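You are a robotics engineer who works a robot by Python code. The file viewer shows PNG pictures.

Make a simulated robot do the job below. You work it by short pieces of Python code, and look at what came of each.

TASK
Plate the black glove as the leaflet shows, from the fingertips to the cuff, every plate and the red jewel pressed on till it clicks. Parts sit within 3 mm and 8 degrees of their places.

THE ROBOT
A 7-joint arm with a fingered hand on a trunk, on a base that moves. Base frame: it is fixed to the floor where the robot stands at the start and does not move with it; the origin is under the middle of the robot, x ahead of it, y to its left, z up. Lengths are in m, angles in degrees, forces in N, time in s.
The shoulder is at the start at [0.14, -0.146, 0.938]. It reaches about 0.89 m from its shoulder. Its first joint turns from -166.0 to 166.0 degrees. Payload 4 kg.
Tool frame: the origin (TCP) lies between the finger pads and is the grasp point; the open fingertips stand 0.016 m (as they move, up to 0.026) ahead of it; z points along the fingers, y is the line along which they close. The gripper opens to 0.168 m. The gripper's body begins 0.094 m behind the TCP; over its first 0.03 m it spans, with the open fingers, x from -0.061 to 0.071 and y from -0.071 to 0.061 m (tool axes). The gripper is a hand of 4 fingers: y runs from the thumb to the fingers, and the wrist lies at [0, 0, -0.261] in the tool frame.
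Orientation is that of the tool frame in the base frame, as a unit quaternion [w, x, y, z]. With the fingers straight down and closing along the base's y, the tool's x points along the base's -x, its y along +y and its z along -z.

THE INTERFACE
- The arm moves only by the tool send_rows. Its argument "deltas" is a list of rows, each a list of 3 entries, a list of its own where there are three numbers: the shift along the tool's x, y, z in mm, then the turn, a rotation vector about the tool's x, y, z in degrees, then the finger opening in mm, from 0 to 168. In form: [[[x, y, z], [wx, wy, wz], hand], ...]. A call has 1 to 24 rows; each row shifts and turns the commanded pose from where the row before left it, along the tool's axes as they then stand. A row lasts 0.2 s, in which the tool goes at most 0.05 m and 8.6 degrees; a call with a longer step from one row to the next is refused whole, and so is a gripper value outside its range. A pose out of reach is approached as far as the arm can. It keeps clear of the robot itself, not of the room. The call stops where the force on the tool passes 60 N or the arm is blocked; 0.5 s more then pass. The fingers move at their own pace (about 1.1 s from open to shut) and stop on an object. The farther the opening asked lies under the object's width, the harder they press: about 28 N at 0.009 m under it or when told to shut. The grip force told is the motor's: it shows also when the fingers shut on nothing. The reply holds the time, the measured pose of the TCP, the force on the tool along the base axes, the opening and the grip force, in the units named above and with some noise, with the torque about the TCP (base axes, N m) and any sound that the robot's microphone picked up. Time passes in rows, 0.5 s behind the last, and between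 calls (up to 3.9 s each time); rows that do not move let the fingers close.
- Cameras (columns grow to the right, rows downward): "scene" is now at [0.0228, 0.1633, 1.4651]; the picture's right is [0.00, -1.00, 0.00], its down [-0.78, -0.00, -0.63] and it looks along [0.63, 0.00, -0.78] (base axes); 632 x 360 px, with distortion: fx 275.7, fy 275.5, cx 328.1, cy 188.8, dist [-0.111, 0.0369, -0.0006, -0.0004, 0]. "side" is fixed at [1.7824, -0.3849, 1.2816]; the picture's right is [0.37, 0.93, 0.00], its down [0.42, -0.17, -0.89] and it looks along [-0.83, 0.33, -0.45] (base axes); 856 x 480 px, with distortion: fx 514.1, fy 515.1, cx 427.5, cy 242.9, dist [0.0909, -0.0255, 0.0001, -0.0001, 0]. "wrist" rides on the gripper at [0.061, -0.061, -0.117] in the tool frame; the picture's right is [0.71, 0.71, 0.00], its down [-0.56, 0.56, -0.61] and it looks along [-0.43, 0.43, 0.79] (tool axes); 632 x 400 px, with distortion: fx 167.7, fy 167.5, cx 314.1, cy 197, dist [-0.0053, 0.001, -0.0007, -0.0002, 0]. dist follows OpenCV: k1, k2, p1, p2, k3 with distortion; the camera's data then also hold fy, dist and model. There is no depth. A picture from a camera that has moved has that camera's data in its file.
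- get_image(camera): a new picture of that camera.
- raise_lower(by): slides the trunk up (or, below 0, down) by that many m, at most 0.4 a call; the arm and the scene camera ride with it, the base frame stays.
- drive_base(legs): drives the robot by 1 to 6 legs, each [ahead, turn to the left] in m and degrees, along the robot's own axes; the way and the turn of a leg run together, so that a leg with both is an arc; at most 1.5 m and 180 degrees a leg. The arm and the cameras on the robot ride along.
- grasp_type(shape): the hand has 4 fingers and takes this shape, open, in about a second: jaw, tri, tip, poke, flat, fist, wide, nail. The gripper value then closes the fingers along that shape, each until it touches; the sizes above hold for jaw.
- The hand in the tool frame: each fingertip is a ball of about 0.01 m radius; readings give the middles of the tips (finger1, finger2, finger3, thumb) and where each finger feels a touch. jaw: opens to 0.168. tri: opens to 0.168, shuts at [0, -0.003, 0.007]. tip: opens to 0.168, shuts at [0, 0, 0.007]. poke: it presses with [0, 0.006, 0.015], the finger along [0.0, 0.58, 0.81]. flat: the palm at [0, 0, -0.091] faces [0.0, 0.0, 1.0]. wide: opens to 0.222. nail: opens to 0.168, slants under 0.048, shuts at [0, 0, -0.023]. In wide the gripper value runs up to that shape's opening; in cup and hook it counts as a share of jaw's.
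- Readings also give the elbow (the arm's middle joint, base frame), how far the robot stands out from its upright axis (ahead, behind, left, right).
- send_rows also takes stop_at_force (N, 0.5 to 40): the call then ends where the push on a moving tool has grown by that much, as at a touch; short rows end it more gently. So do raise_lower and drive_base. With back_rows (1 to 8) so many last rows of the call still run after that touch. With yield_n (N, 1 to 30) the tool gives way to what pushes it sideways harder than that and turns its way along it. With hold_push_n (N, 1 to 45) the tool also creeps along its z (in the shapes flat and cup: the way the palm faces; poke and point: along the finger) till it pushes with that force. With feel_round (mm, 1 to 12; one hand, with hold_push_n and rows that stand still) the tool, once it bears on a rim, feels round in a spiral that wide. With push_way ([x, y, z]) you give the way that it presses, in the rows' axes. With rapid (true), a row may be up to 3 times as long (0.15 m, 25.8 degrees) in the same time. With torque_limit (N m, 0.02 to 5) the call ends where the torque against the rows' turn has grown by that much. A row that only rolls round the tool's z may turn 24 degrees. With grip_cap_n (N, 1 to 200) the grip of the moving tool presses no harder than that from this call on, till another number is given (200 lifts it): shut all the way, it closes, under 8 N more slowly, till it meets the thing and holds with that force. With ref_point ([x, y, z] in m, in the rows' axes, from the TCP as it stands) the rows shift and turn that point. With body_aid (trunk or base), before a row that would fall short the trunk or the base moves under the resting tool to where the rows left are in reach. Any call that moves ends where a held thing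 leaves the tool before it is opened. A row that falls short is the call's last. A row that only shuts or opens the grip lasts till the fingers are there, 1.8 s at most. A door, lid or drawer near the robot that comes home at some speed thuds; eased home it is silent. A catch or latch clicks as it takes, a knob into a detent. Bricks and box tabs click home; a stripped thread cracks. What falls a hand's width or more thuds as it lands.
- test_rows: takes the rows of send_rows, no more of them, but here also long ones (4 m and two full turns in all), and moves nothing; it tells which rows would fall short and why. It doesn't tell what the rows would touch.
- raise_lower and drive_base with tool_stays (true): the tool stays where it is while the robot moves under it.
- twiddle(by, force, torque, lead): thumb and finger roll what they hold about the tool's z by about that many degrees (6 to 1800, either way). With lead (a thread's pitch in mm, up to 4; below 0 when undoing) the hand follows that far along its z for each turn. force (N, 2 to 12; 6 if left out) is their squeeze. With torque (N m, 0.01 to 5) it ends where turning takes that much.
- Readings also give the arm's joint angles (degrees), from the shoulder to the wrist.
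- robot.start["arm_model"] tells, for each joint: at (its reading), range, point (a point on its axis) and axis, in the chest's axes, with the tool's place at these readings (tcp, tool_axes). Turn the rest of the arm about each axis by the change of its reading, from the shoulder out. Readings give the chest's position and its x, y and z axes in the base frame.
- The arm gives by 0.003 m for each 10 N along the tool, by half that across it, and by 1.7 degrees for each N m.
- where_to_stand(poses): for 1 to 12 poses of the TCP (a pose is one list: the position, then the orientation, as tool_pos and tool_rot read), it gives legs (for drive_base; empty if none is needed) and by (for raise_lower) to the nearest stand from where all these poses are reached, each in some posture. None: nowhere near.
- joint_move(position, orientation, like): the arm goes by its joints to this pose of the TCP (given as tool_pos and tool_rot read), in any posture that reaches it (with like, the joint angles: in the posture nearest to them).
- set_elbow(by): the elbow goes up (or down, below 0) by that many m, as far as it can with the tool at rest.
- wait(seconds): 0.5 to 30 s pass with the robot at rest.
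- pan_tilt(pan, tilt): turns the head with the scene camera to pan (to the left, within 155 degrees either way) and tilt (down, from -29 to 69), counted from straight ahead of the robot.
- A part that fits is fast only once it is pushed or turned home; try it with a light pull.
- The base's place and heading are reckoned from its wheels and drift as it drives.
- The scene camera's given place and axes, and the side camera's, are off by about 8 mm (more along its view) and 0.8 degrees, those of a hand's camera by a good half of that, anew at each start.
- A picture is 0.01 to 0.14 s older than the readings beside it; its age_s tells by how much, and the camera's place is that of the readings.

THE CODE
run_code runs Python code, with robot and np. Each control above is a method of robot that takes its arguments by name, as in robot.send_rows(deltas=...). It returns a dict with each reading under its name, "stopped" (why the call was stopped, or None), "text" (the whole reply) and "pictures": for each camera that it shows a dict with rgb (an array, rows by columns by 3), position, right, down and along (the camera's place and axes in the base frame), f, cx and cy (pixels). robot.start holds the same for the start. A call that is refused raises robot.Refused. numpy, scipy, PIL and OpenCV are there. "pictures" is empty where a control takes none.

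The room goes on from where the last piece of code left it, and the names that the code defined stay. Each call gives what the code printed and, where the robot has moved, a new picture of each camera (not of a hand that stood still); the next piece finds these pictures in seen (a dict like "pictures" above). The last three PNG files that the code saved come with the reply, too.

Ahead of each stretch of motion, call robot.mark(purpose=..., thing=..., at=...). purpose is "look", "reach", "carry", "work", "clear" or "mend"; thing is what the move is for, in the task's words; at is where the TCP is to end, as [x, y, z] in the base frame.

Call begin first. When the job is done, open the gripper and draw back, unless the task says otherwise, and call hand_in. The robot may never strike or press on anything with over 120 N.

Request:
begin()

```text
The code runs in /workdir/runs/start0.
time_s: 0.0
tool_pos: [0.3775, -0.3081, 1.0575]
tool_rot: [0.0, 0.0, 1.0, 0.0]
contact_force: [0.6, -0.5, 0.7]
ft_torque: [-0.03, 0.02, 0.0]
grip_width: 0.168
gripper_force: 0.1
shape: jaw
fingertips: [[0.0928, 0.0002, 0.007], [-0.0002, 0.0932, 0.0067], [-0.0931, 0.001, 0.0069], [0.0004, -0.0927, 0.0065]]
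joint angles: [61.2, -23.7, -7.0, 97.0, -13.0, 90.0, -114.5]
elbow: [0.1427, -0.147, 1.2819]
trunk travel left (down, up): [-0.502, 0.088]
robot x, y, heading: [0.0019, -0.0002, 0.2]
stands out: [0.484, 0.255, 0.267, 0.413]
chest position: [0.0008, -0.0007, 1.0173]
chest axes: [[1.0, 0.0, 0.0], [0.0, 1.0, 0.0], [0.0, 0.0, 1.0]]
head pan, tilt: [0.2, 50.9]
at 0 s; pictures: scene, wrist, side
```

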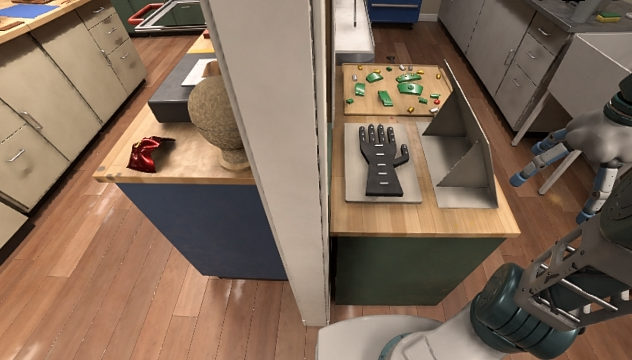

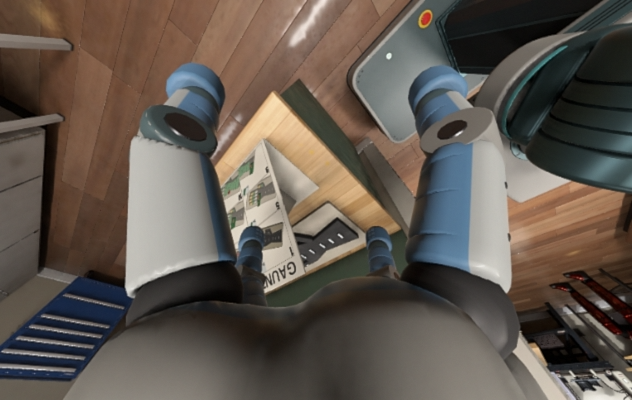

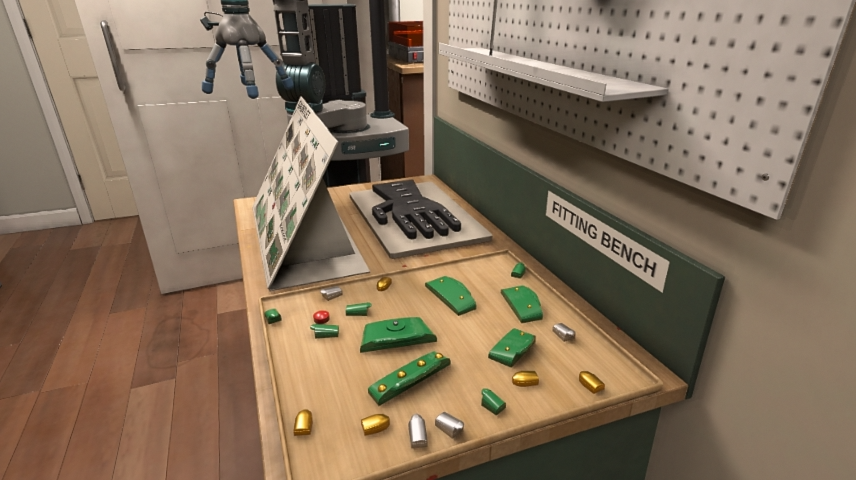

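```python
import cv2, os, json
from PIL import Image
S=robot.start
print(S.keys())
print(S['text'])
for k,p in S['pictures'].items():
    print(k,{a:(b if a!='rgb' else b.shape) for a,b in p.items()})
print(S['arm_model'])
def crop(p,box,s,name):
    im=p['rgb'] if isinstance(p,dict) else p
    x0,y0,x1,y1=box
    c=im[y0:y1,x0:x1]
    c=cv2.resize(c,None,fx=s,fy=s,interpolation=cv2.INTER_CUBIC)
    Image.fromarray(c).save(name)
P=S['pictures']
crop(P['side'],(230,80,720,480),3,'a.png')
crop(P['scene'],(320,40,540,250),5,'b.png')
crop(P['wrist'],(200,120,400,310),5,'c.png')
print(os.listdir('.'))
```

```text
dict_keys(['stopped', 'text', 'time_s', 'tool_pos', 'tool_rot', 'contact_force', 'ft_torque', 'grip_width', 'gripper_force', 'shape', 'fingertips', 'joint angles', 'elbow', 'trunk travel left (down, up)', 'robot x, y, heading', 'stands out', 'chest position', 'chest axes', 'head pan, tilt', 'pictures', 'arm_model'])
time_s: 0.0
tool_pos: [0.3775, -0.3081, 1.0575]
tool_rot: [0.0, 0.0, 1.0, 0.0]
contact_force: [0.6, -0.5, 0.7]
ft_torque: [-0.03, 0.02, 0.0]
grip_width: 0.168
gripper_force: 0.1
shape: jaw
fingertips: [[0.0928, 0.0002, 0.007], [-0.0002, 0.0932, 0.0067], [-0.0931, 0.001, 0.0069], [0.0004, -0.0927, 0.0065]]
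joint angles: [61.2, -23.7, -7.0, 97.0, -13.0, 90.0, -114.5]
elbow: [0.1427, -0.147, 1.2819]
trunk travel left (down, up): [-0.502, 0.088]
robot x, y, heading: [0.0019, -0.0002, 0.2]
stands out: [0.484, 0.255, 0.267, 0.413]
chest position: [0.0008, -0.0007, 1.0173]
chest axes: [[1.0, 0.0, 0.0], [0.0, 1.0, 0.0], [0.0, 0.0, 1.0]]
head pan, tilt: [0.2, 50.9]
scene {'position': array([0.0228, 0.1633, 1.4651]), 'right': array([ 0.0043, -1.    ,  0.    ]), 'down': array([-0.7757, -0.0033, -0.6311]), 'along': array([ 0.631 ,  0.0028, -0.7757]), 'f': 275.7, 'cx': 328.1, 'cy': 188.8, 'fy': 275.5, 'dist': array([-0.111 ,  0.0369, -0.0006, -0.0004,  0.    ]), 'model': 'radial', 'age_s': 0.028, 'rgb': (360, 632, 3)}
wrist {'position': array([ 0.3188, -0.369 ,  1.174 ]), 'right': array([-7.066e-01,  7.076e-01, -2.000e-04]), 'down': array([0.5581, 0.5574, 0.6147]), 'along': array([ 0.435 ,  0.4342, -0.7888]), 'f': 167.7, 'cx': 314.1, 'cy': 197.0, 'fy': 167.5, 'dist': array([-0.0053,  0.001 , -0.0007, -0.0002,  0.    ]), 'model': 'radial', 'age_s': 0.033, 'rgb': (400, 632, 3)}
side {'position': array([ 1.7824, -0.3849,  1.2816]), 'right': array([0.3744, 0.9273, 0.    ]), 'down': array([ 0.4159, -0.1679, -0.8938]), 'along': array([-0.8288,  0.3346, -0.4485]), 'f': 514.1, 'cx': 427.5, 'cy': 242.9, 'fy': 515.1, 'dist': array([ 0.0909, -0.0255,  0.0001, -0.0001,  0.    ]), 'model': 'radial', 'age_s': 0.109, 'rgb': (480, 856, 3)}
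{'at': [61.22, -23.66, -7.0, 97.01, -13.04, 89.99, -114.51], 'range': [[-164.0, 164.0], [-135.0, 135.0], [-84.0, 118.0], [2.0, 147.0], [-84.0, 84.0], [-115.0, 115.0], [-172.0, 172.0]], 'point': [[0.06, 0.0, -0.1597], [0.1399, -0.1454, -0.0797], [0.1399, -0.1454, 0.0001], [0.1429, -0.1477, 0.2648], [0.3106, -0.2766, 0.3007], [0.3787, -0.3077, 0.3007], [0.3787, -0.3077, 0.2307]], 'axis': [[0.0, 0.0, -1.0], [0.0, 0.0, -1.0], [0.6095, 0.7928, 0.0], [0.6095, 0.7928, 0.0], [-0.0001, 0.0001, -1.0], [0.4149, 0.9099, 0.0], [0.0, 0.0, -1.0]], 'slides': [False, False, False, False, False, False, False], 'tcp': [0.3787, -0.3077, 0.0399], 'tool_axes': [[-1.0, 0.0001, 0.0], [0.0001, 1.0, 0.0], [0.0, 0.0, -1.0]]}
['now.json', '.link', '.new', 'a.png', '.mark', 'c.png', '.shown', 'printed.txt', 'pics', 'b.png']
at 0 s; pictures: a.png, b.png, c.png
```

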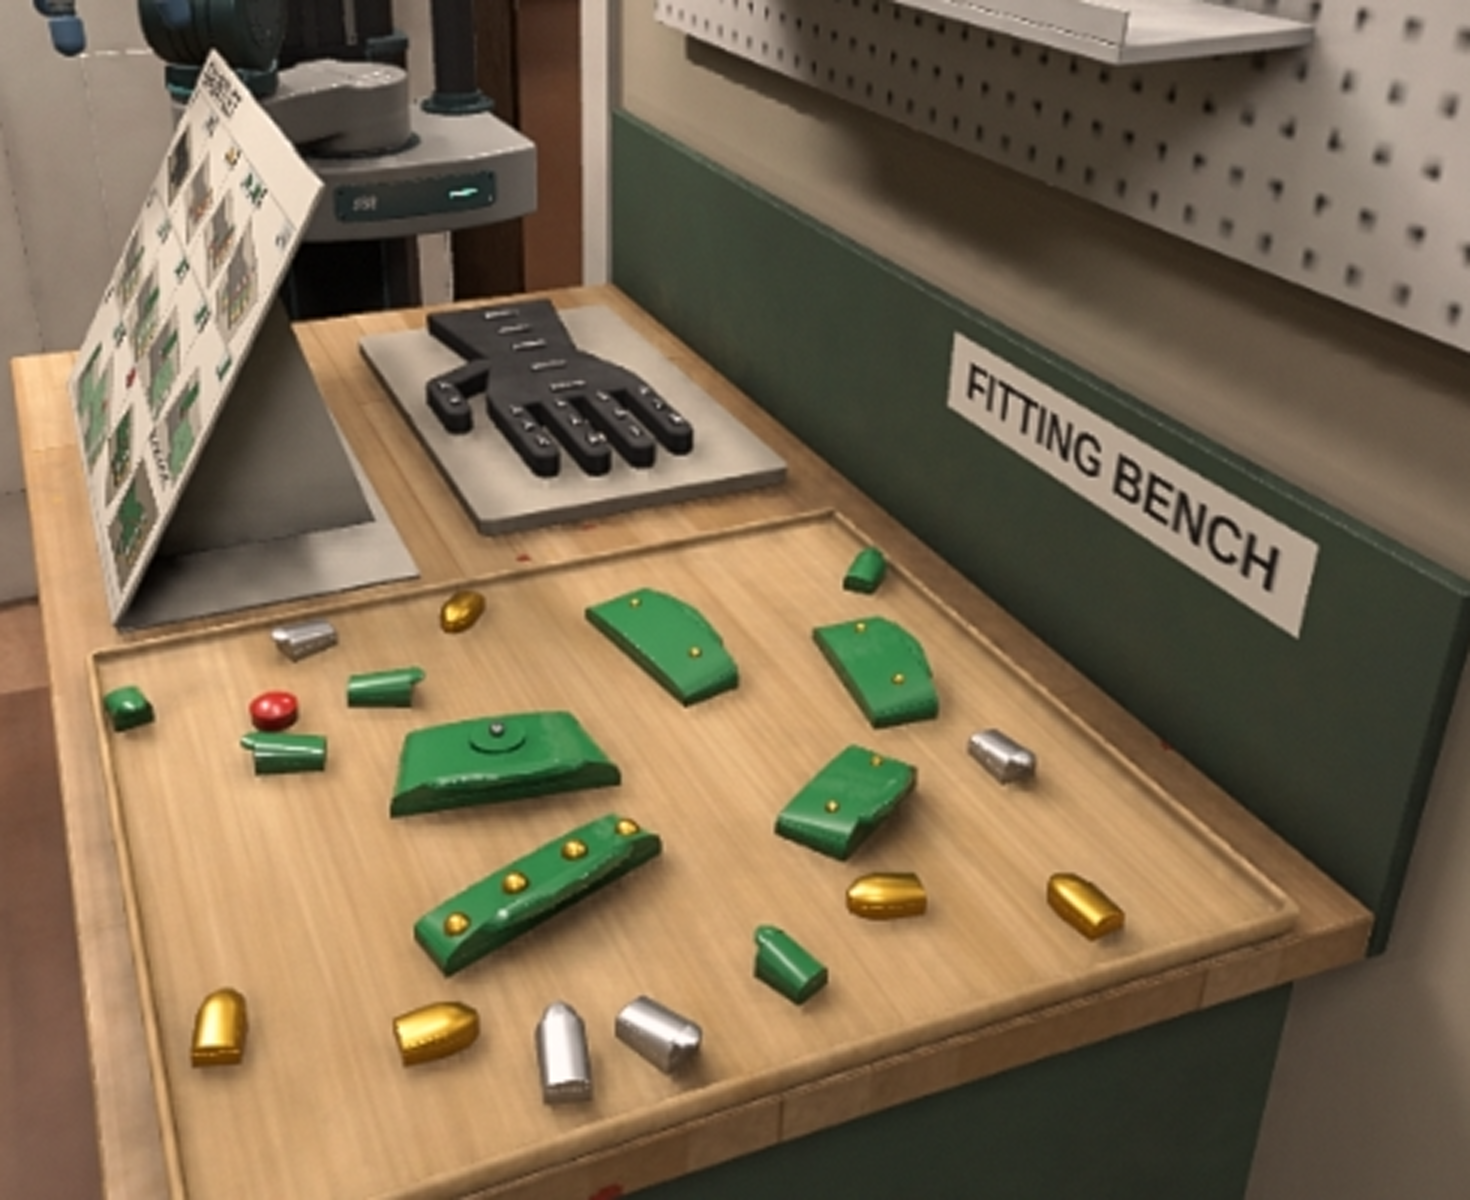

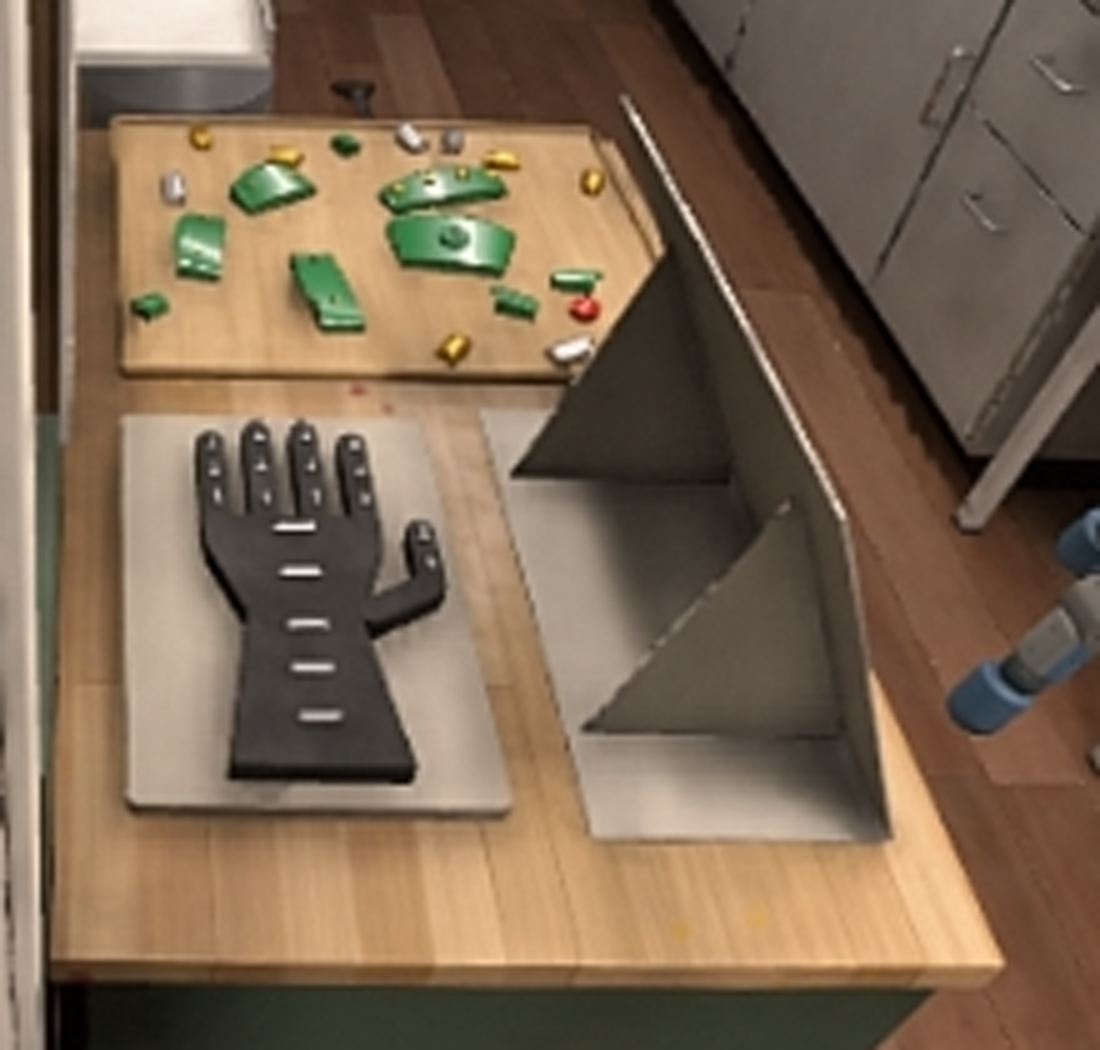

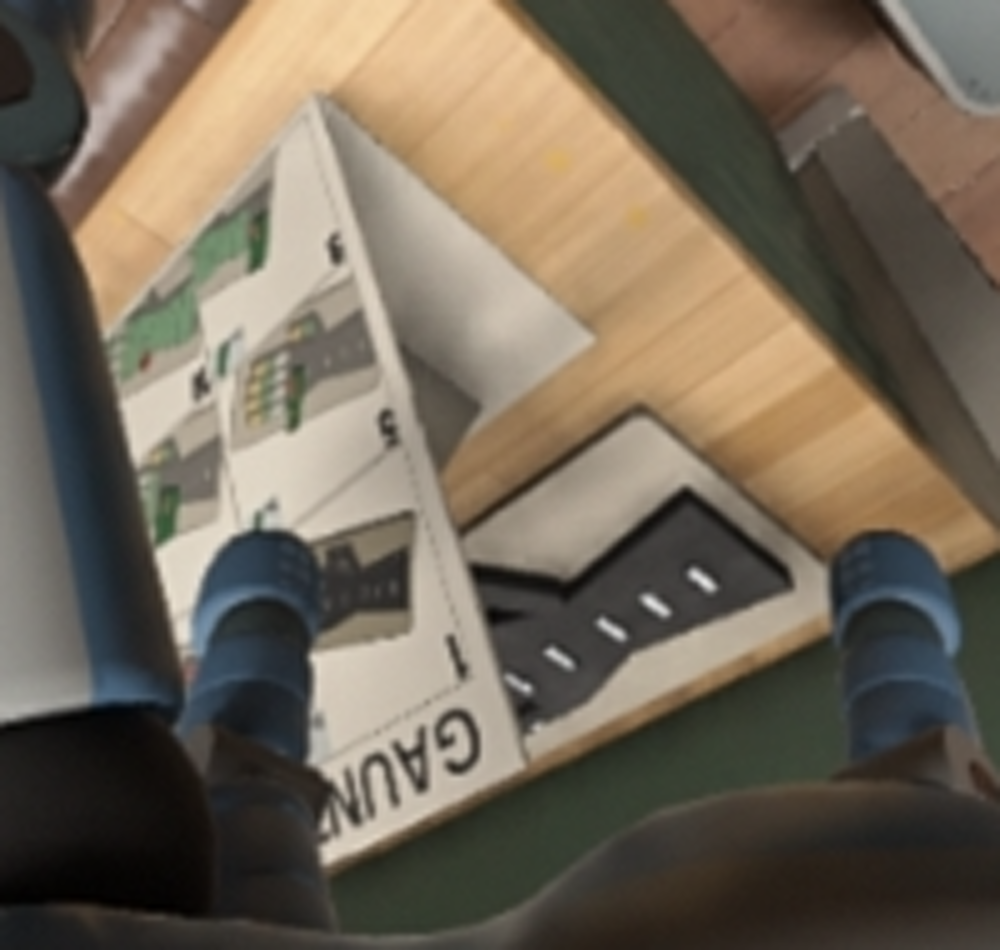

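```python
from scipy.spatial.transform import Rotation as Rot
from scipy.optimize import least_squares
def Kof(p): return np.array([[p['f'],0,p['cx']],[0,p['fy'],p['cy']],[0,0,1.]])
def Rof(p):
    R=np.array([p['right'],p['down'],p['along']]).T
    u,s,vt=np.linalg.svd(R); return u@vt
def ray(p,uv):
    uv=np.array(uv,float).reshape(-1,1,2)
    n=cv2.undistortPointsIter(uv,Kof(p),np.array(p['dist']),None,None,(3,50,1e-9)).reshape(-1,2)
    d=np.c_[n,np.ones(len(n))]@Rof(p).T
    return d/np.linalg.norm(d,axis=1,keepdims=True)
def proj(p,X):
    X=np.array(X,float).reshape(-1,3)
    c=(X-p['position'])@Rof(p)
    x=c[:,0]/c[:,2];y=c[:,1]/c[:,2];k1,k2,p1,p2,k3=p['dist']
    r2=x*x+y*y;f=1+k1*r2+k2*r2*r2+k3*r2**3
    xd=x*f+2*p1*x*y+p2*(r2+2*x*x);yd=y*f+p1*(r2+2*y*y)+2*p2*x*y
    return np.c_[p['f']*xd+p['cx'],p['fy']*yd+p['cy']]
def onz(p,uv,z):
    d=ray(p,uv);t=(z-p['position'][2])/d[:,2]
    return p['position']+d*t[:,None]
def tri(obs):
    A=np.zeros((3,3));b=np.zeros(3)
    for p,uv in obs:
        d=ray(p,uv)[0];M=np.eye(3)-np.outer(d,d);A+=M;b+=M@p['position']
    X=np.linalg.solve(A,b)
    return X,[np.round(proj(p,X)[0]-uv,1) for p,uv in obs]
np.set_printoptions(precision=4,suppress=True,linewidth=160)
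sc=lambda x,y:(320+x/5-0.4,40+y/5-0.4)
sd=lambda x,y:(230+x/3-0.33,80+y/3-0.33)
pairs={'jewel':(sc(585,308),sd(274,709)),'gold_near':(sc(453,347),sd(462,610)),'gold far L':(sc(201,137),sd(1085,903)),'gold far R':(sc(592,181),sd(220,1025)),
'leaf top near':(sc(843,520),sd(213,50)),'leaf top far':(sc(625,97),sd(325,183)),'board far L':(sc(123,415),sd(786,467)),'board far R':(sc(420,420),sd(483,520)),
'bench near R':(sc(1003,962),sd(12,358)),'bar1':(sc(294,527),sd(567,385)),'bar5':(sc(320,716),sd(501,314)),'leafbase far':(sc(481,410),sd(418,575))}
for k,(a,b) in pairs.items(): print(k,*tri([(P['scene'],a),(P['side'],b)]))
```

```text
jewel [ 1.0613 -0.2941  0.7972] [array([-2.8,  0. ]), array([-7.2, -0.9])]
gold_near [ 1.0025 -0.167   0.7962] [array([-2.4, -0.4]), array([-5.6,  0. ])]
gold far L [1.3604 0.015  0.8012] [array([-1.2, -0.8]), array([-5.1,  1.8])]
gold far R [ 1.2808 -0.3593  0.8002] [array([-2.4,  0.1]), array([-9.3, -0.8])]
leaf top near [ 0.5019 -0.2017  1.0438] [array([-4.8,  0.9]), array([-4.3, -2.3])]
leaf top far [ 0.9284 -0.2147  1.0473] [array([-3.6,  0.3]), array([-6.8, -1.7])]
board far L [0.9067 0.1102 0.7967] [array([-1.6, -0.9]), array([-3.2,  1.1])]
board far R [ 0.9    -0.1198  0.7982] [array([-2.6, -0.5]), array([-5.1,  0.1])]
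bench near R [ 0.4145 -0.3904  0.7807] [array([-4.8,  0.5]), array([-4.8, -2.4])]
bar1 [ 0.7512 -0.0008  0.8186] [array([-2.6, -0.8]), array([-4.1,  0.5])]
bar5 [0.5778 0.0038 0.8174] [array([-3.3, -0.8]), array([-4.1,  0.1])]
leafbase far [ 0.9308 -0.1764  0.7852] [array([-3. , -0.4]), array([-6.2, -0.2])]
at 0 s; pictures: none, as the robot has not moved
```

```python
for n,uv in {'cab near L':(335,304),'cab near R':(437,305),'sink leg1':(514,144),'sink leg2':(541,193),'cabs':(440,22),'cabs2':(510,125),'wall end':(320,326)}.items():
    print(n,onz(P['scene'],uv,0))
for n,uv in {'door':(165,292),'door2':(240,280),'bottom':(0,479),'b2':(280,479)}.items():
    print(n,onz(P['side'],uv,0))
print('bench corners',onz(P['scene'],[(521,233),(331,233)],0.785),onz(P['side'],[(234,199),(686,384),(433,175),(283,479)],0.785))
def topdown(p,z,x0,x1,y0,y1,res):
    # picture: right = +x , up = +y
    xs=np.arange(x0,x1,res);ys=np.arange(y1,y0,-res)
    X,Y=np.meshgrid(xs,ys)
    Pw=np.c_[X.ravel(),Y.ravel(),np.full(X.size,z)]
    uv=proj(p,Pw).astype(np.float32)
    c=(Pw-p['position'])@Rof(p)
    bad=(c[:,2]<0.01)|((c[:,0]**2+c[:,1]**2)/c[:,2]**2>6)
    uv[bad]=-10
    return cv2.remap(p['rgb'],uv[:,0].reshape(X.shape),uv[:,1].reshape(X.shape),cv2.INTER_CUBIC)
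Image.fromarray(topdown(P['scene'],0,-0.5,2.5,-2.2,0.5,0.003)).save('a.png')
Image.fromarray(topdown(P['wrist'],0,-0.8,2.2,-2.2,0.5,0.003)).save('b.png')
Image.fromarray(topdown(P['side'],0.795,0.4,1.5,-0.45,0.2,0.0008)).save('c.png')
dn=[0,0,1,0]
for poses in ([[0.58,0,0.83],[0.85,0.06,0.83],[1.36,0.015,0.8],[1.28,-0.36,0.8]],[[0.58,0,0.83],[0.85,0.06,0.83]],[[0.85,0.06,0.83],[1.36,0.015,0.8]]):
    r=robot.where_to_stand(poses=[p+dn for p in poses]);print(r['text'] if isinstance(r,dict) else r)
```

```text
cab near L [[0.4438 0.1293 0.    ]]
cab near R [[ 0.4312 -0.4057  0.    ]]
sink leg1 [[ 1.7038 -1.3848  0.    ]]
sink leg2 [[ 1.1813 -1.3609  0.    ]]
cabs [[ 4.4565 -1.5016  0.    ]]
cabs2 [[ 1.9602 -1.4634  0.    ]]
wall end [[0.3343 0.2048 0.    ]]
door [[-0.572  -0.7327  0.    ]]
door2 [[-0.5553 -0.4138  0.    ]]
bottom [[ 0.3368 -1.1018  0.    ]]
b2 [[ 0.6537 -0.3856  0.    ]]
bench corners [[ 0.41   -0.404   0.785 ]
 [ 0.4153  0.1568  0.785 ]] [[ 0.4481 -0.3794  0.785 ]
 [ 1.3963  0.153   0.785 ]
 [ 0.4623  0.1654  0.785 ]
 [ 1.3463 -0.3821  0.785 ]]
legs: None
by: None
legs: [[0.0, -45.0], [0.2121, 0.0], [0.0, 135.0]]
by: 0.0
legs: None
by: None
at 0 s; pictures: scene, wrist, side, a.png, b.png, c.png
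```

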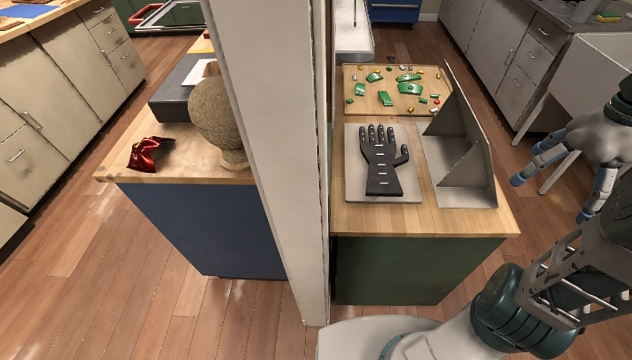

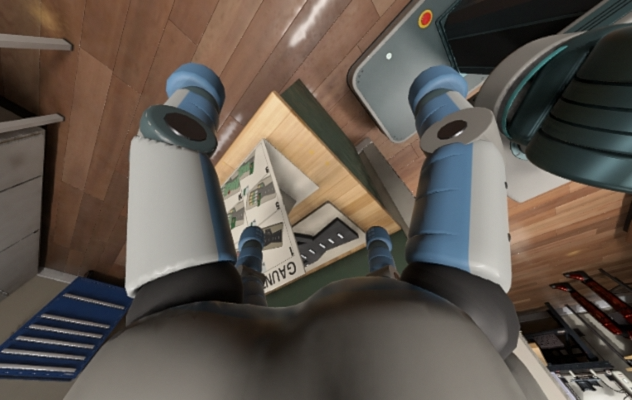

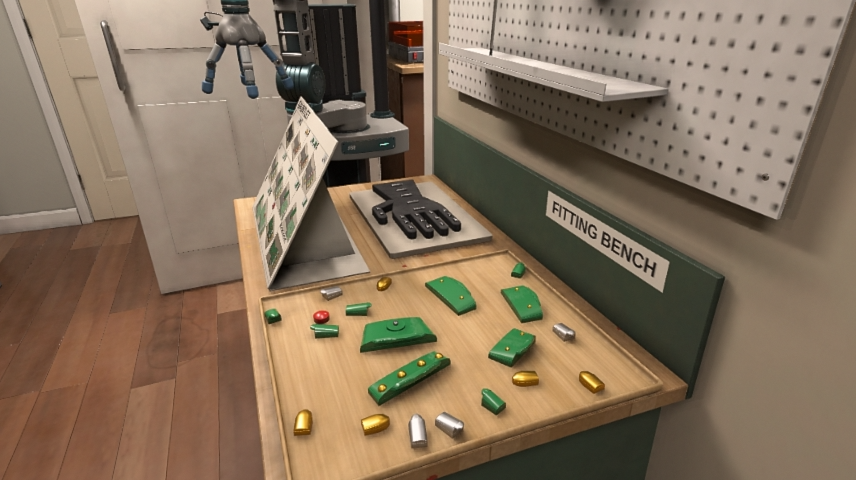

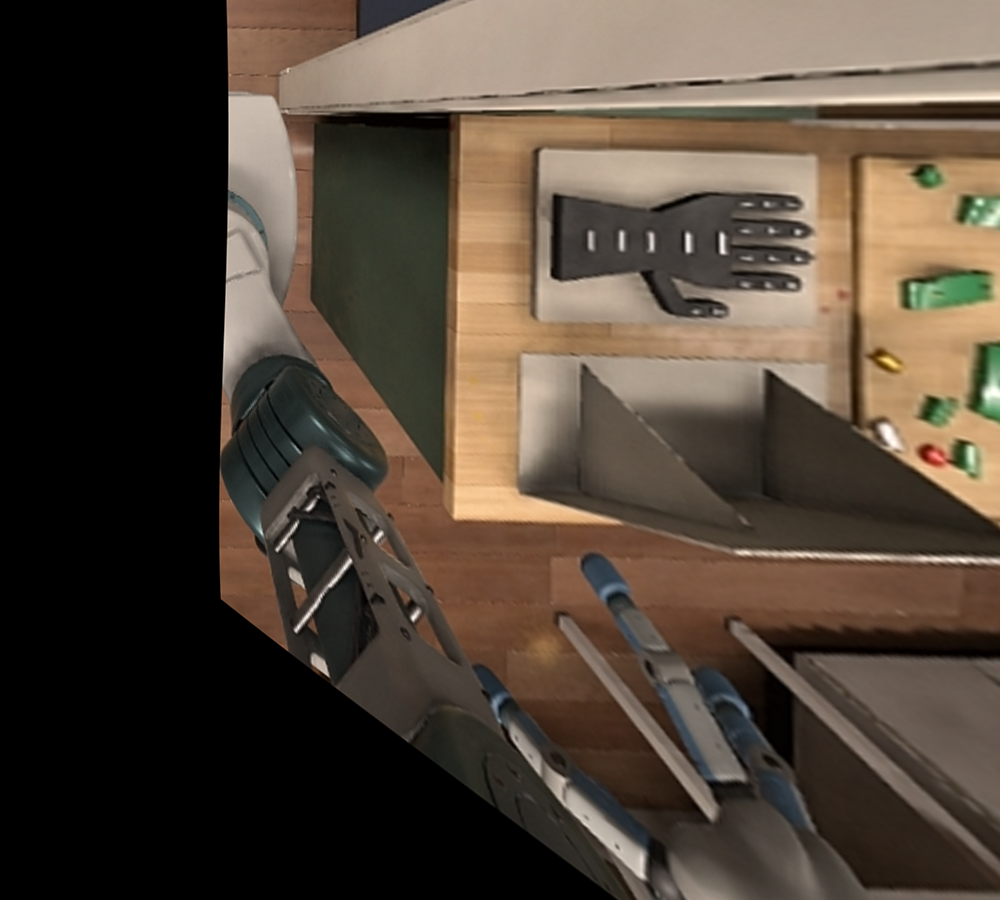

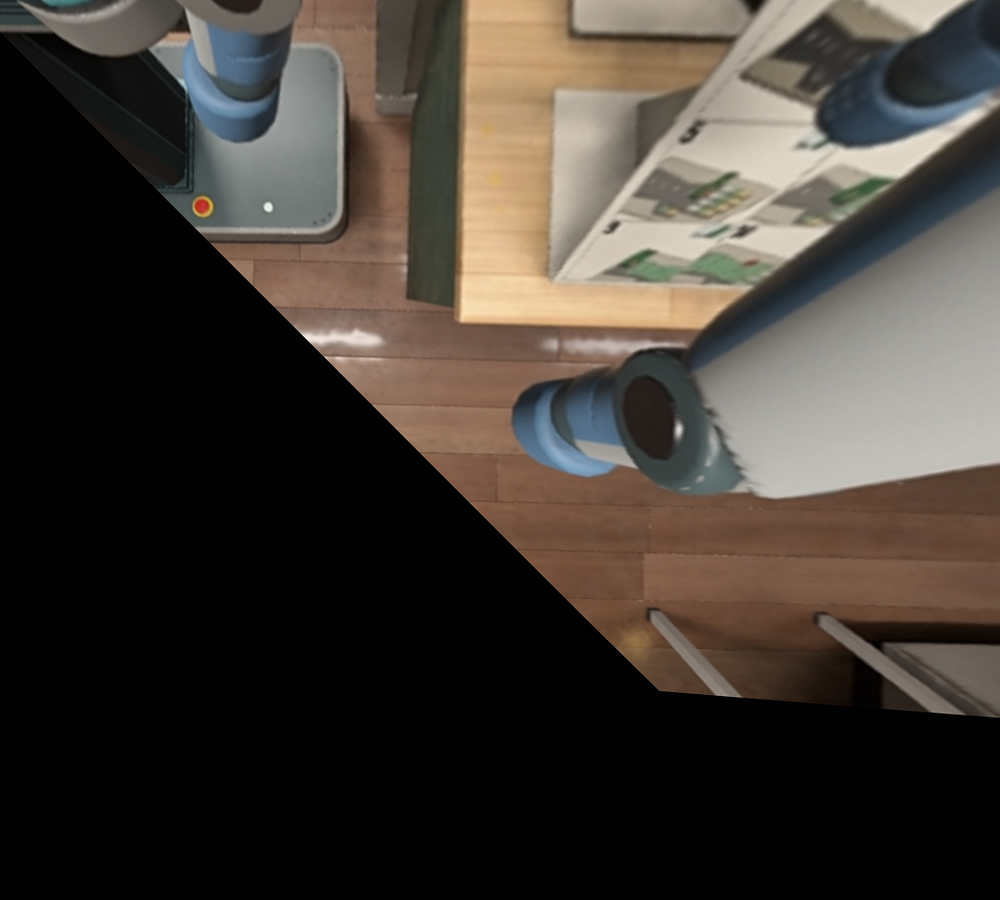

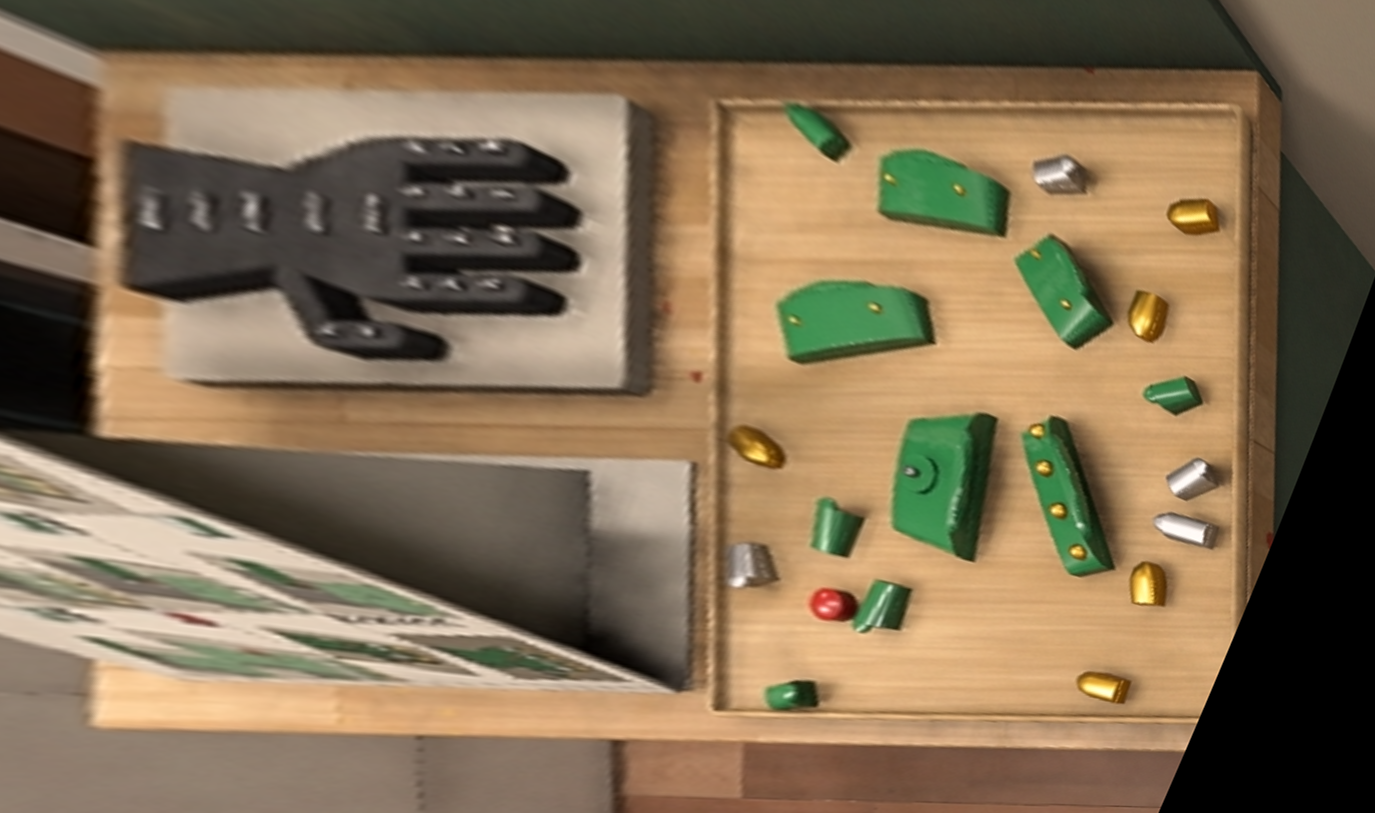

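```python
import pickle,copy,time
def snap(cam,n=6):
    ims=[];ps=[]
    for i in range(n):
        r=robot.get_image(camera=cam);p=r['pictures'][cam];ims.append(p['rgb'].astype(np.float32));ps.append(p)
    q=dict(ps[-1]);q['rgb']=np.clip(np.mean(ims,0)+0.5,0,255).astype(np.uint8)
    for k in ('position','right','down','along'): q[k]=np.mean([p[k] for p in ps],0)
    q['r']={k:v for k,v in r.items() if k not in('pictures',)}
    q['sd']=float(np.std(ims,0).mean())
    return q
PIC={}
PIC['scene0']=snap('scene',10);PIC['side0']=snap('side',10);PIC['wrist0']=snap('wrist',4)
print([ (k,v['sd']) for k,v in PIC.items()]);print(PIC['side0']['r'])
def ony(p,uv,y):
    d=ray(p,uv);t=(y-p['position'][1])/d[:,1]
    return p['position']+d*t[:,None]
w=ony(P['side'],[(667,89)],0.165);print('shelf',w,onz(P['side'],[(602,100),(440,52)],w[0,2]-0.005))
robot.mark(purpose='look',thing='the way to the long side of the bench',at=[0.3775,-0.3081,1.0575])
r=robot.pan_tilt(pan=-88,tilt=50)
print(r['text'])
PIC['scene1']=snap('scene',3)
Image.fromarray(topdown(PIC['scene1'],0,-1.2,1.8,-2.2,0.5,0.003)).save('a.png')
```

```text
[('scene0', 0.705231249332428), ('side0', 0.7058696150779724), ('wrist0', 3.594572067260742)]
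{'stopped': None, 'text': 'taken', 'taken': ''}
shelf [[1.25   0.165  1.1534]] [[1.2499 0.0649 1.1484]
 [0.713  0.0754 1.1484]]
time_s: 2.0
tool_pos: [0.3775, -0.3081, 1.0575]
tool_rot: [0.0, 0.0, 1.0, 0.0]
contact_force: [0.7, -0.2, 0.9]
ft_torque: [0.02, 0.04, 0.0]
grip_width: 0.168
gripper_force: 0.0
shape: jaw
fingertips: [[0.0928, 0.0002, 0.007], [-0.0002, 0.0932, 0.0067], [-0.0931, 0.001, 0.0069], [0.0004, -0.0927, 0.0065]]
joint angles: [61.2, -23.7, -7.0, 97.0, -13.0, 90.0, -114.5]
elbow: [0.1427, -0.147, 1.2819]
trunk travel left (down, up): [-0.502, 0.088]
robot x, y, heading: [0.0019, -0.0002, 0.2]
stands out: [0.484, 0.255, 0.267, 0.413]
chest position: [0.0008, -0.0007, 1.0173]
chest axes: [[1.0, 0.0, 0.0], [0.0, 1.0, 0.0001], [0.0, -0.0001, 1.0]]
head pan, tilt: [-88.0, 50.1]
at 2 s; pictures: scene, wrist, side, a.png
```

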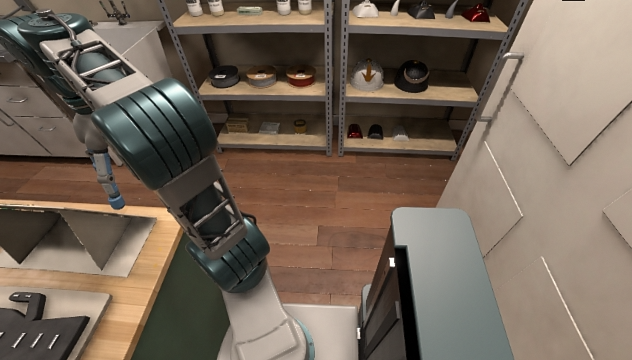

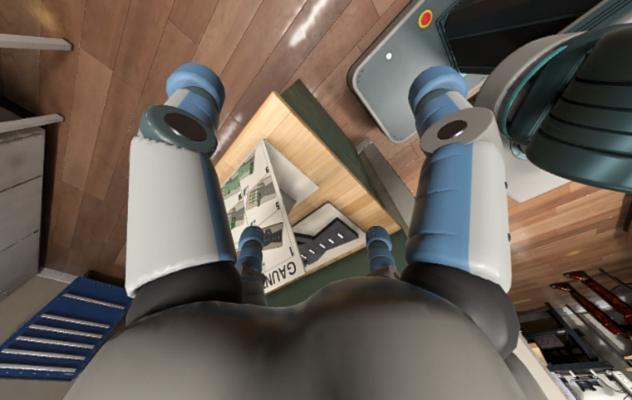

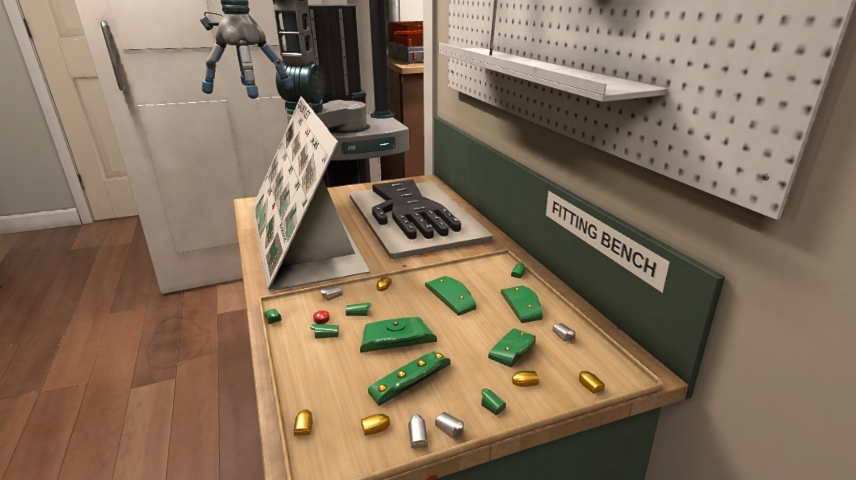

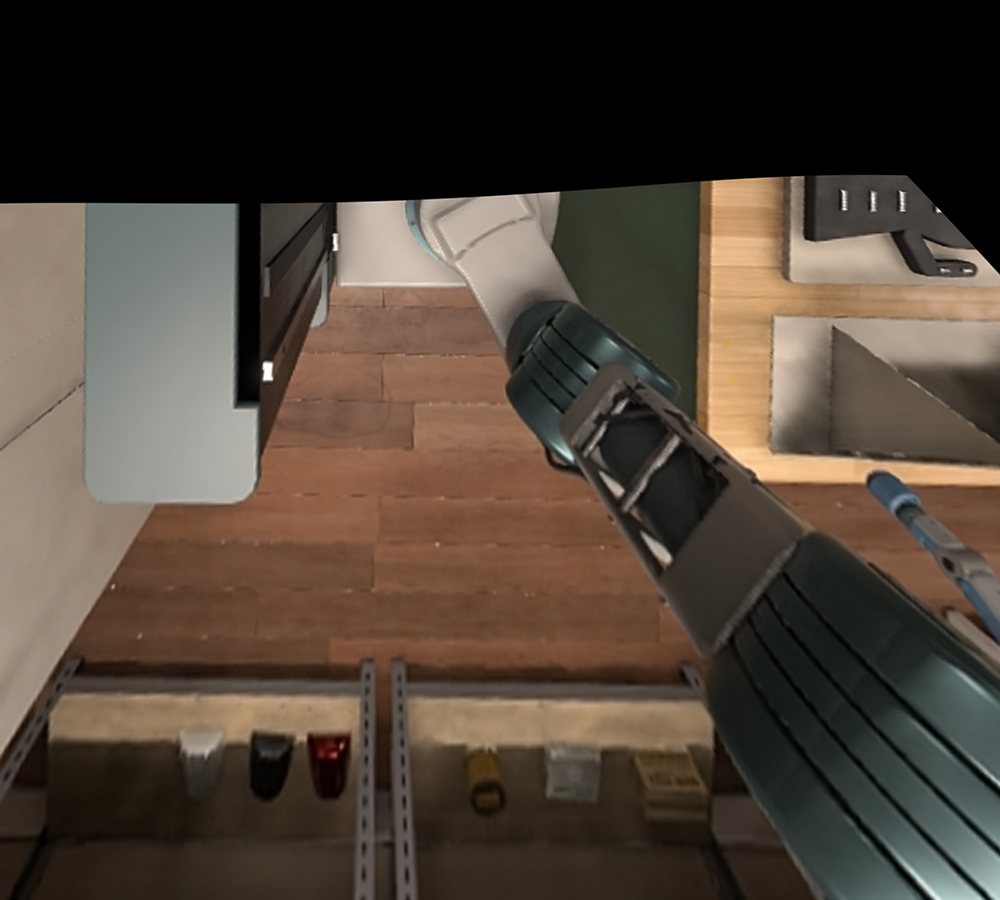

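```python
robot.mark(purpose='reach',thing='the long side of the fitting bench, in front of the leaflet',at=[1.08,-1.10,1.0575])
r=robot.drive_base(legs=[[0,-85],[0.45,0],[0.564,85],[0.28,0]])
print(r['text'])
robot.mark(purpose='look',thing='the leaflet',at=r['tool_pos'])
r=robot.pan_tilt(pan=65,tilt=42)
PIC['scene2']=snap('scene',10);PIC['side2']=snap('side',4)
print({k:v for k,v in PIC['scene2'].items() if k not in('rgb','r')})
```

```text
time_s: 13.9
tool_pos: [1.0611, -1.1648, 1.0572]
tool_rot: [0.0, 0.03, 1.0, 0.0]
contact_force: [0.4, -0.9, 0.7]
ft_torque: [-0.01, 0.02, 0.01]
grip_width: 0.168
gripper_force: 0.1
shape: jaw
fingertips: [[0.0928, 0.0002, 0.007], [-0.0002, 0.0932, 0.0067], [-0.0931, 0.001, 0.0069], [0.0004, -0.0927, 0.0065]]
joint angles: [61.2, -23.6, -7.1, 97.1, -13.1, 90.0, -114.4]
elbow: [0.8321, -0.9923, 1.2836]
trunk travel left (down, up): [-0.502, 0.088]
robot x, y, heading: [0.703, -0.836, -3.6]
stands out: [0.484, 0.261, 0.267, 0.413]
chest position: [0.701, -0.8361, 1.0184]
chest axes: [[0.9983, -0.0582, -0.0003], [0.0582, 0.9983, 0.0001], [0.0003, -0.0001, 1.0]]
head pan, tilt: [-88.0, 50.1]
cut short: leg 3
{'position': array([ 0.6927, -0.5891,  1.4785]), 'right': array([ 0.8807, -0.4737,  0.    ]), 'down': array([-0.3175, -0.5901, -0.7423]), 'along': array([ 0.3516,  0.6537, -0.6701]), 'f': 275.7, 'cx': 328.1, 'cy': 188.8, 'fy': 275.5, 'dist': array([-0.111 ,  0.0369, -0.0006, -0.0004,  0.    ]), 'model': 'radial', 'age_s': 0.024, 'sd': 0.7057947516441345}
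at 17 s; pictures: scene, wrist, side
```

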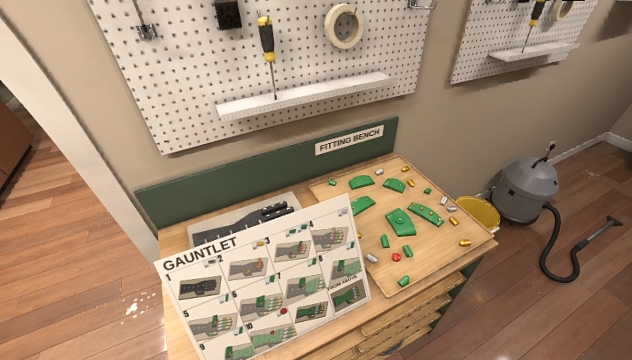

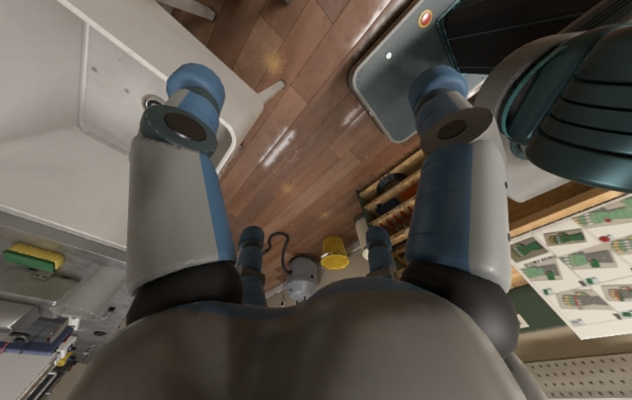

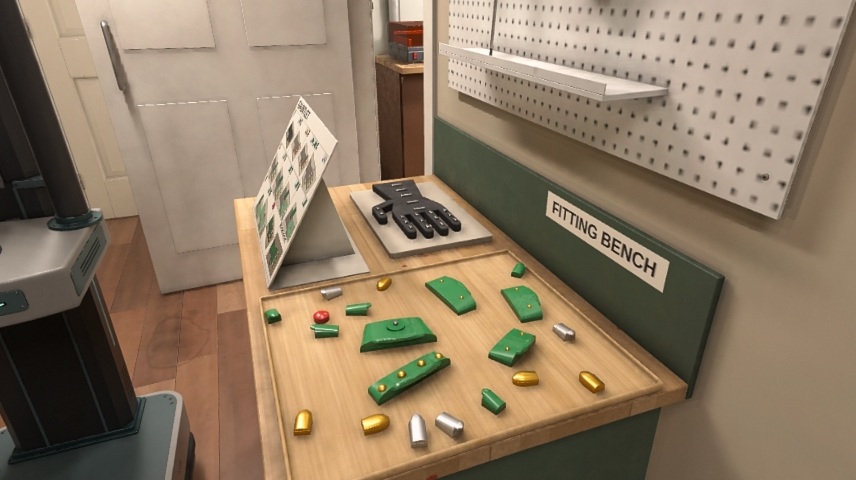

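```python
def plane_view(p,O,U,V,w,h,res,interp=cv2.INTER_LANCZOS4):
    a=np.arange(0,w,res);b=np.arange(0,h,res);A,B=np.meshgrid(a,b)
    Pw=np.array(O)+A.reshape(-1,1)*np.array(U)+B.reshape(-1,1)*np.array(V)
    uv=proj(p,Pw).astype(np.float32)
    return cv2.remap(p['rgb'],uv[:,0].reshape(A.shape),uv[:,1].reshape(A.shape),interp)
V=np.array([0,-0.15,-0.26]);V/=np.linalg.norm(V)
im=plane_view(PIC['scene2'],np.array([0.47,-0.21,1.045])-0.02*V,[1,0,0],V,0.5,0.36,0.00035)
Image.fromarray(im).save('a.png')
crop(PIC['scene2'],(300,140,510,310),6,'b.png')
```

```text
at 17 s; pictures: a.png, b.png
```

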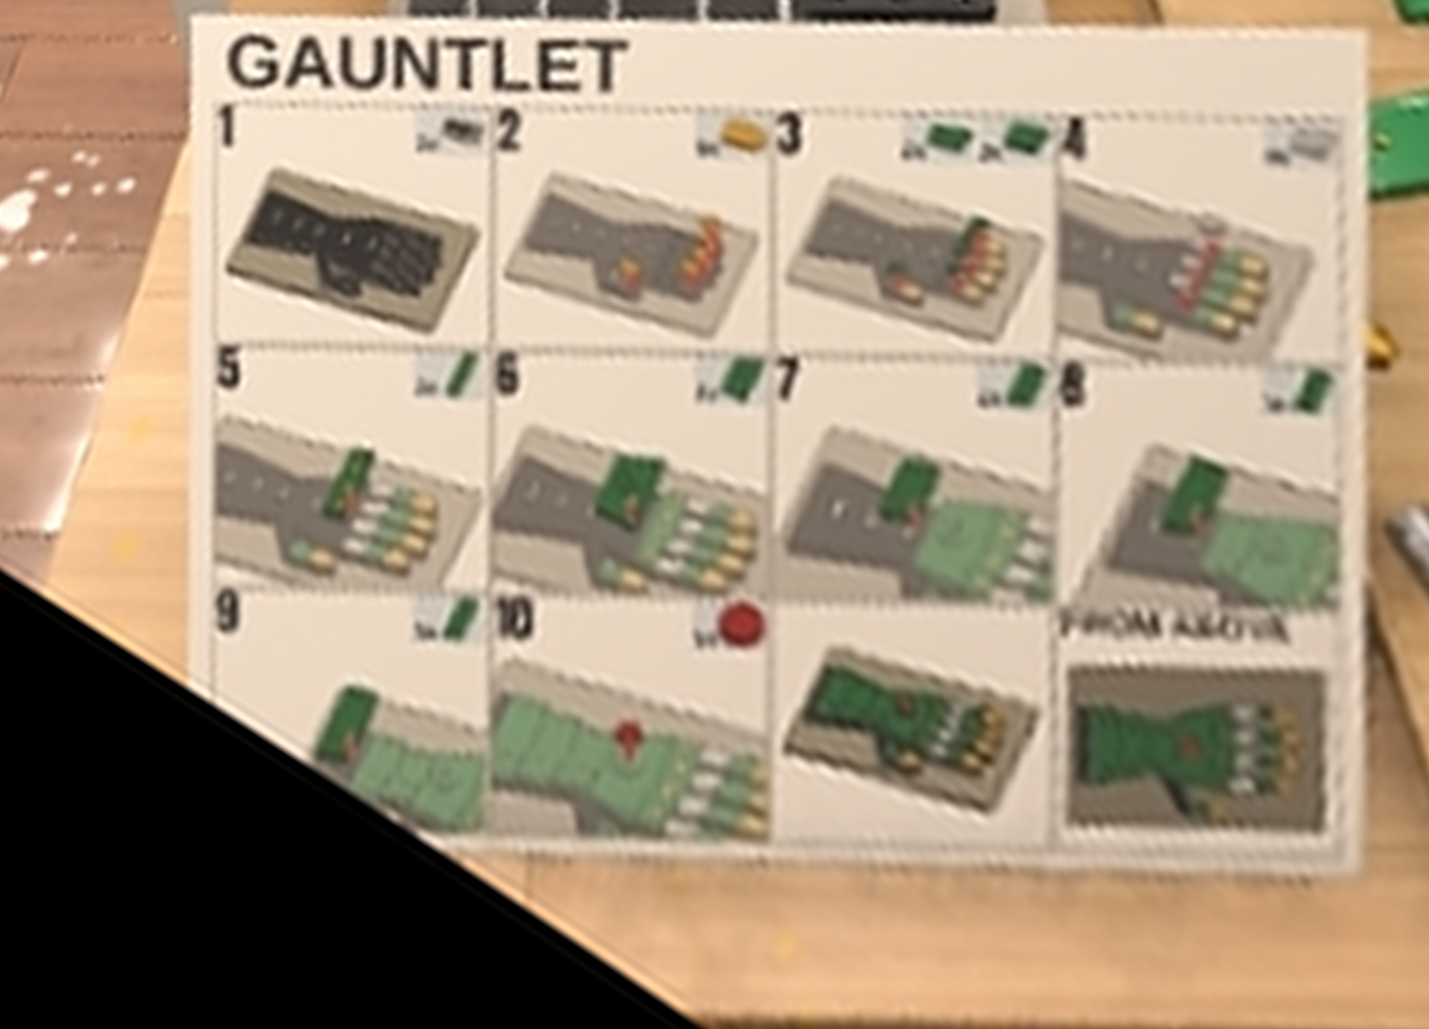

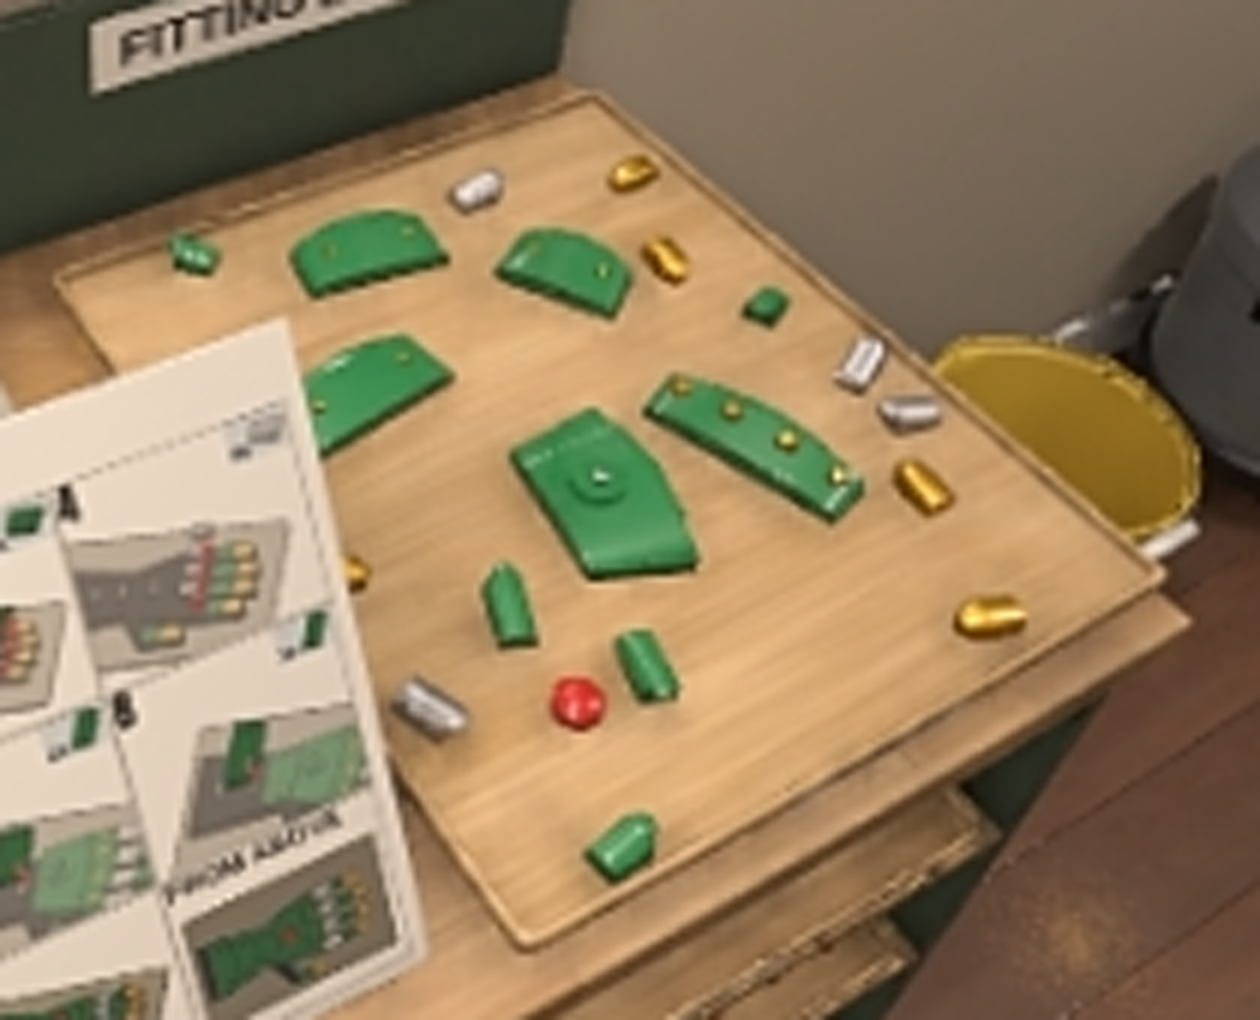

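```python
def gcrop(p,box,s,name,step=10,marks=None,gam=1.0):
    im=p['rgb'] if isinstance(p,dict) else p
    x0,y0,x1,y1=box
    c=im[y0:y1,x0:x1]
    if gam!=1: c=(255*(c/255.)**gam).astype(np.uint8)
    c=np.ascontiguousarray(cv2.resize(c,None,fx=s,fy=s,interpolation=cv2.INTER_CUBIC))
    for x in range((x0//step+1)*step,x1,step):
        u=int((x-x0+0.5)*s);cv2.line(c,(u,0),(u,8),(255,255,0),1);cv2.putText(c,str(x),(u-12,20),0,0.38,(255,255,0),1)
    for y in range((y0//step+1)*step,y1,step):
        v=int((y-y0+0.5)*s);cv2.line(c,(0,v),(8,v),(255,255,0),1);cv2.putText(c,str(y),(10,v+4),0,0.38,(255,255,0),1)
    if marks is not None:
        for m in marks: cv2.drawMarker(c,(int((m[0]-x0+.5)*s),int((m[1]-y0+.5)*s)),(0,255,255),cv2.MARKER_CROSS,9,1)
    if name: Image.fromarray(c).save(name)
    return c
gcrop(PIC['scene2'],(120,50,420,280),5,'a.png',20)
gcrop(PIC['side0'],(420,20,800,420),3,'b.png',20)
gcrop(PIC['side0'],(340,165,500,265),8,'c.png',10)
```

```text
at 17 s; pictures: a.png, b.png, c.png
```

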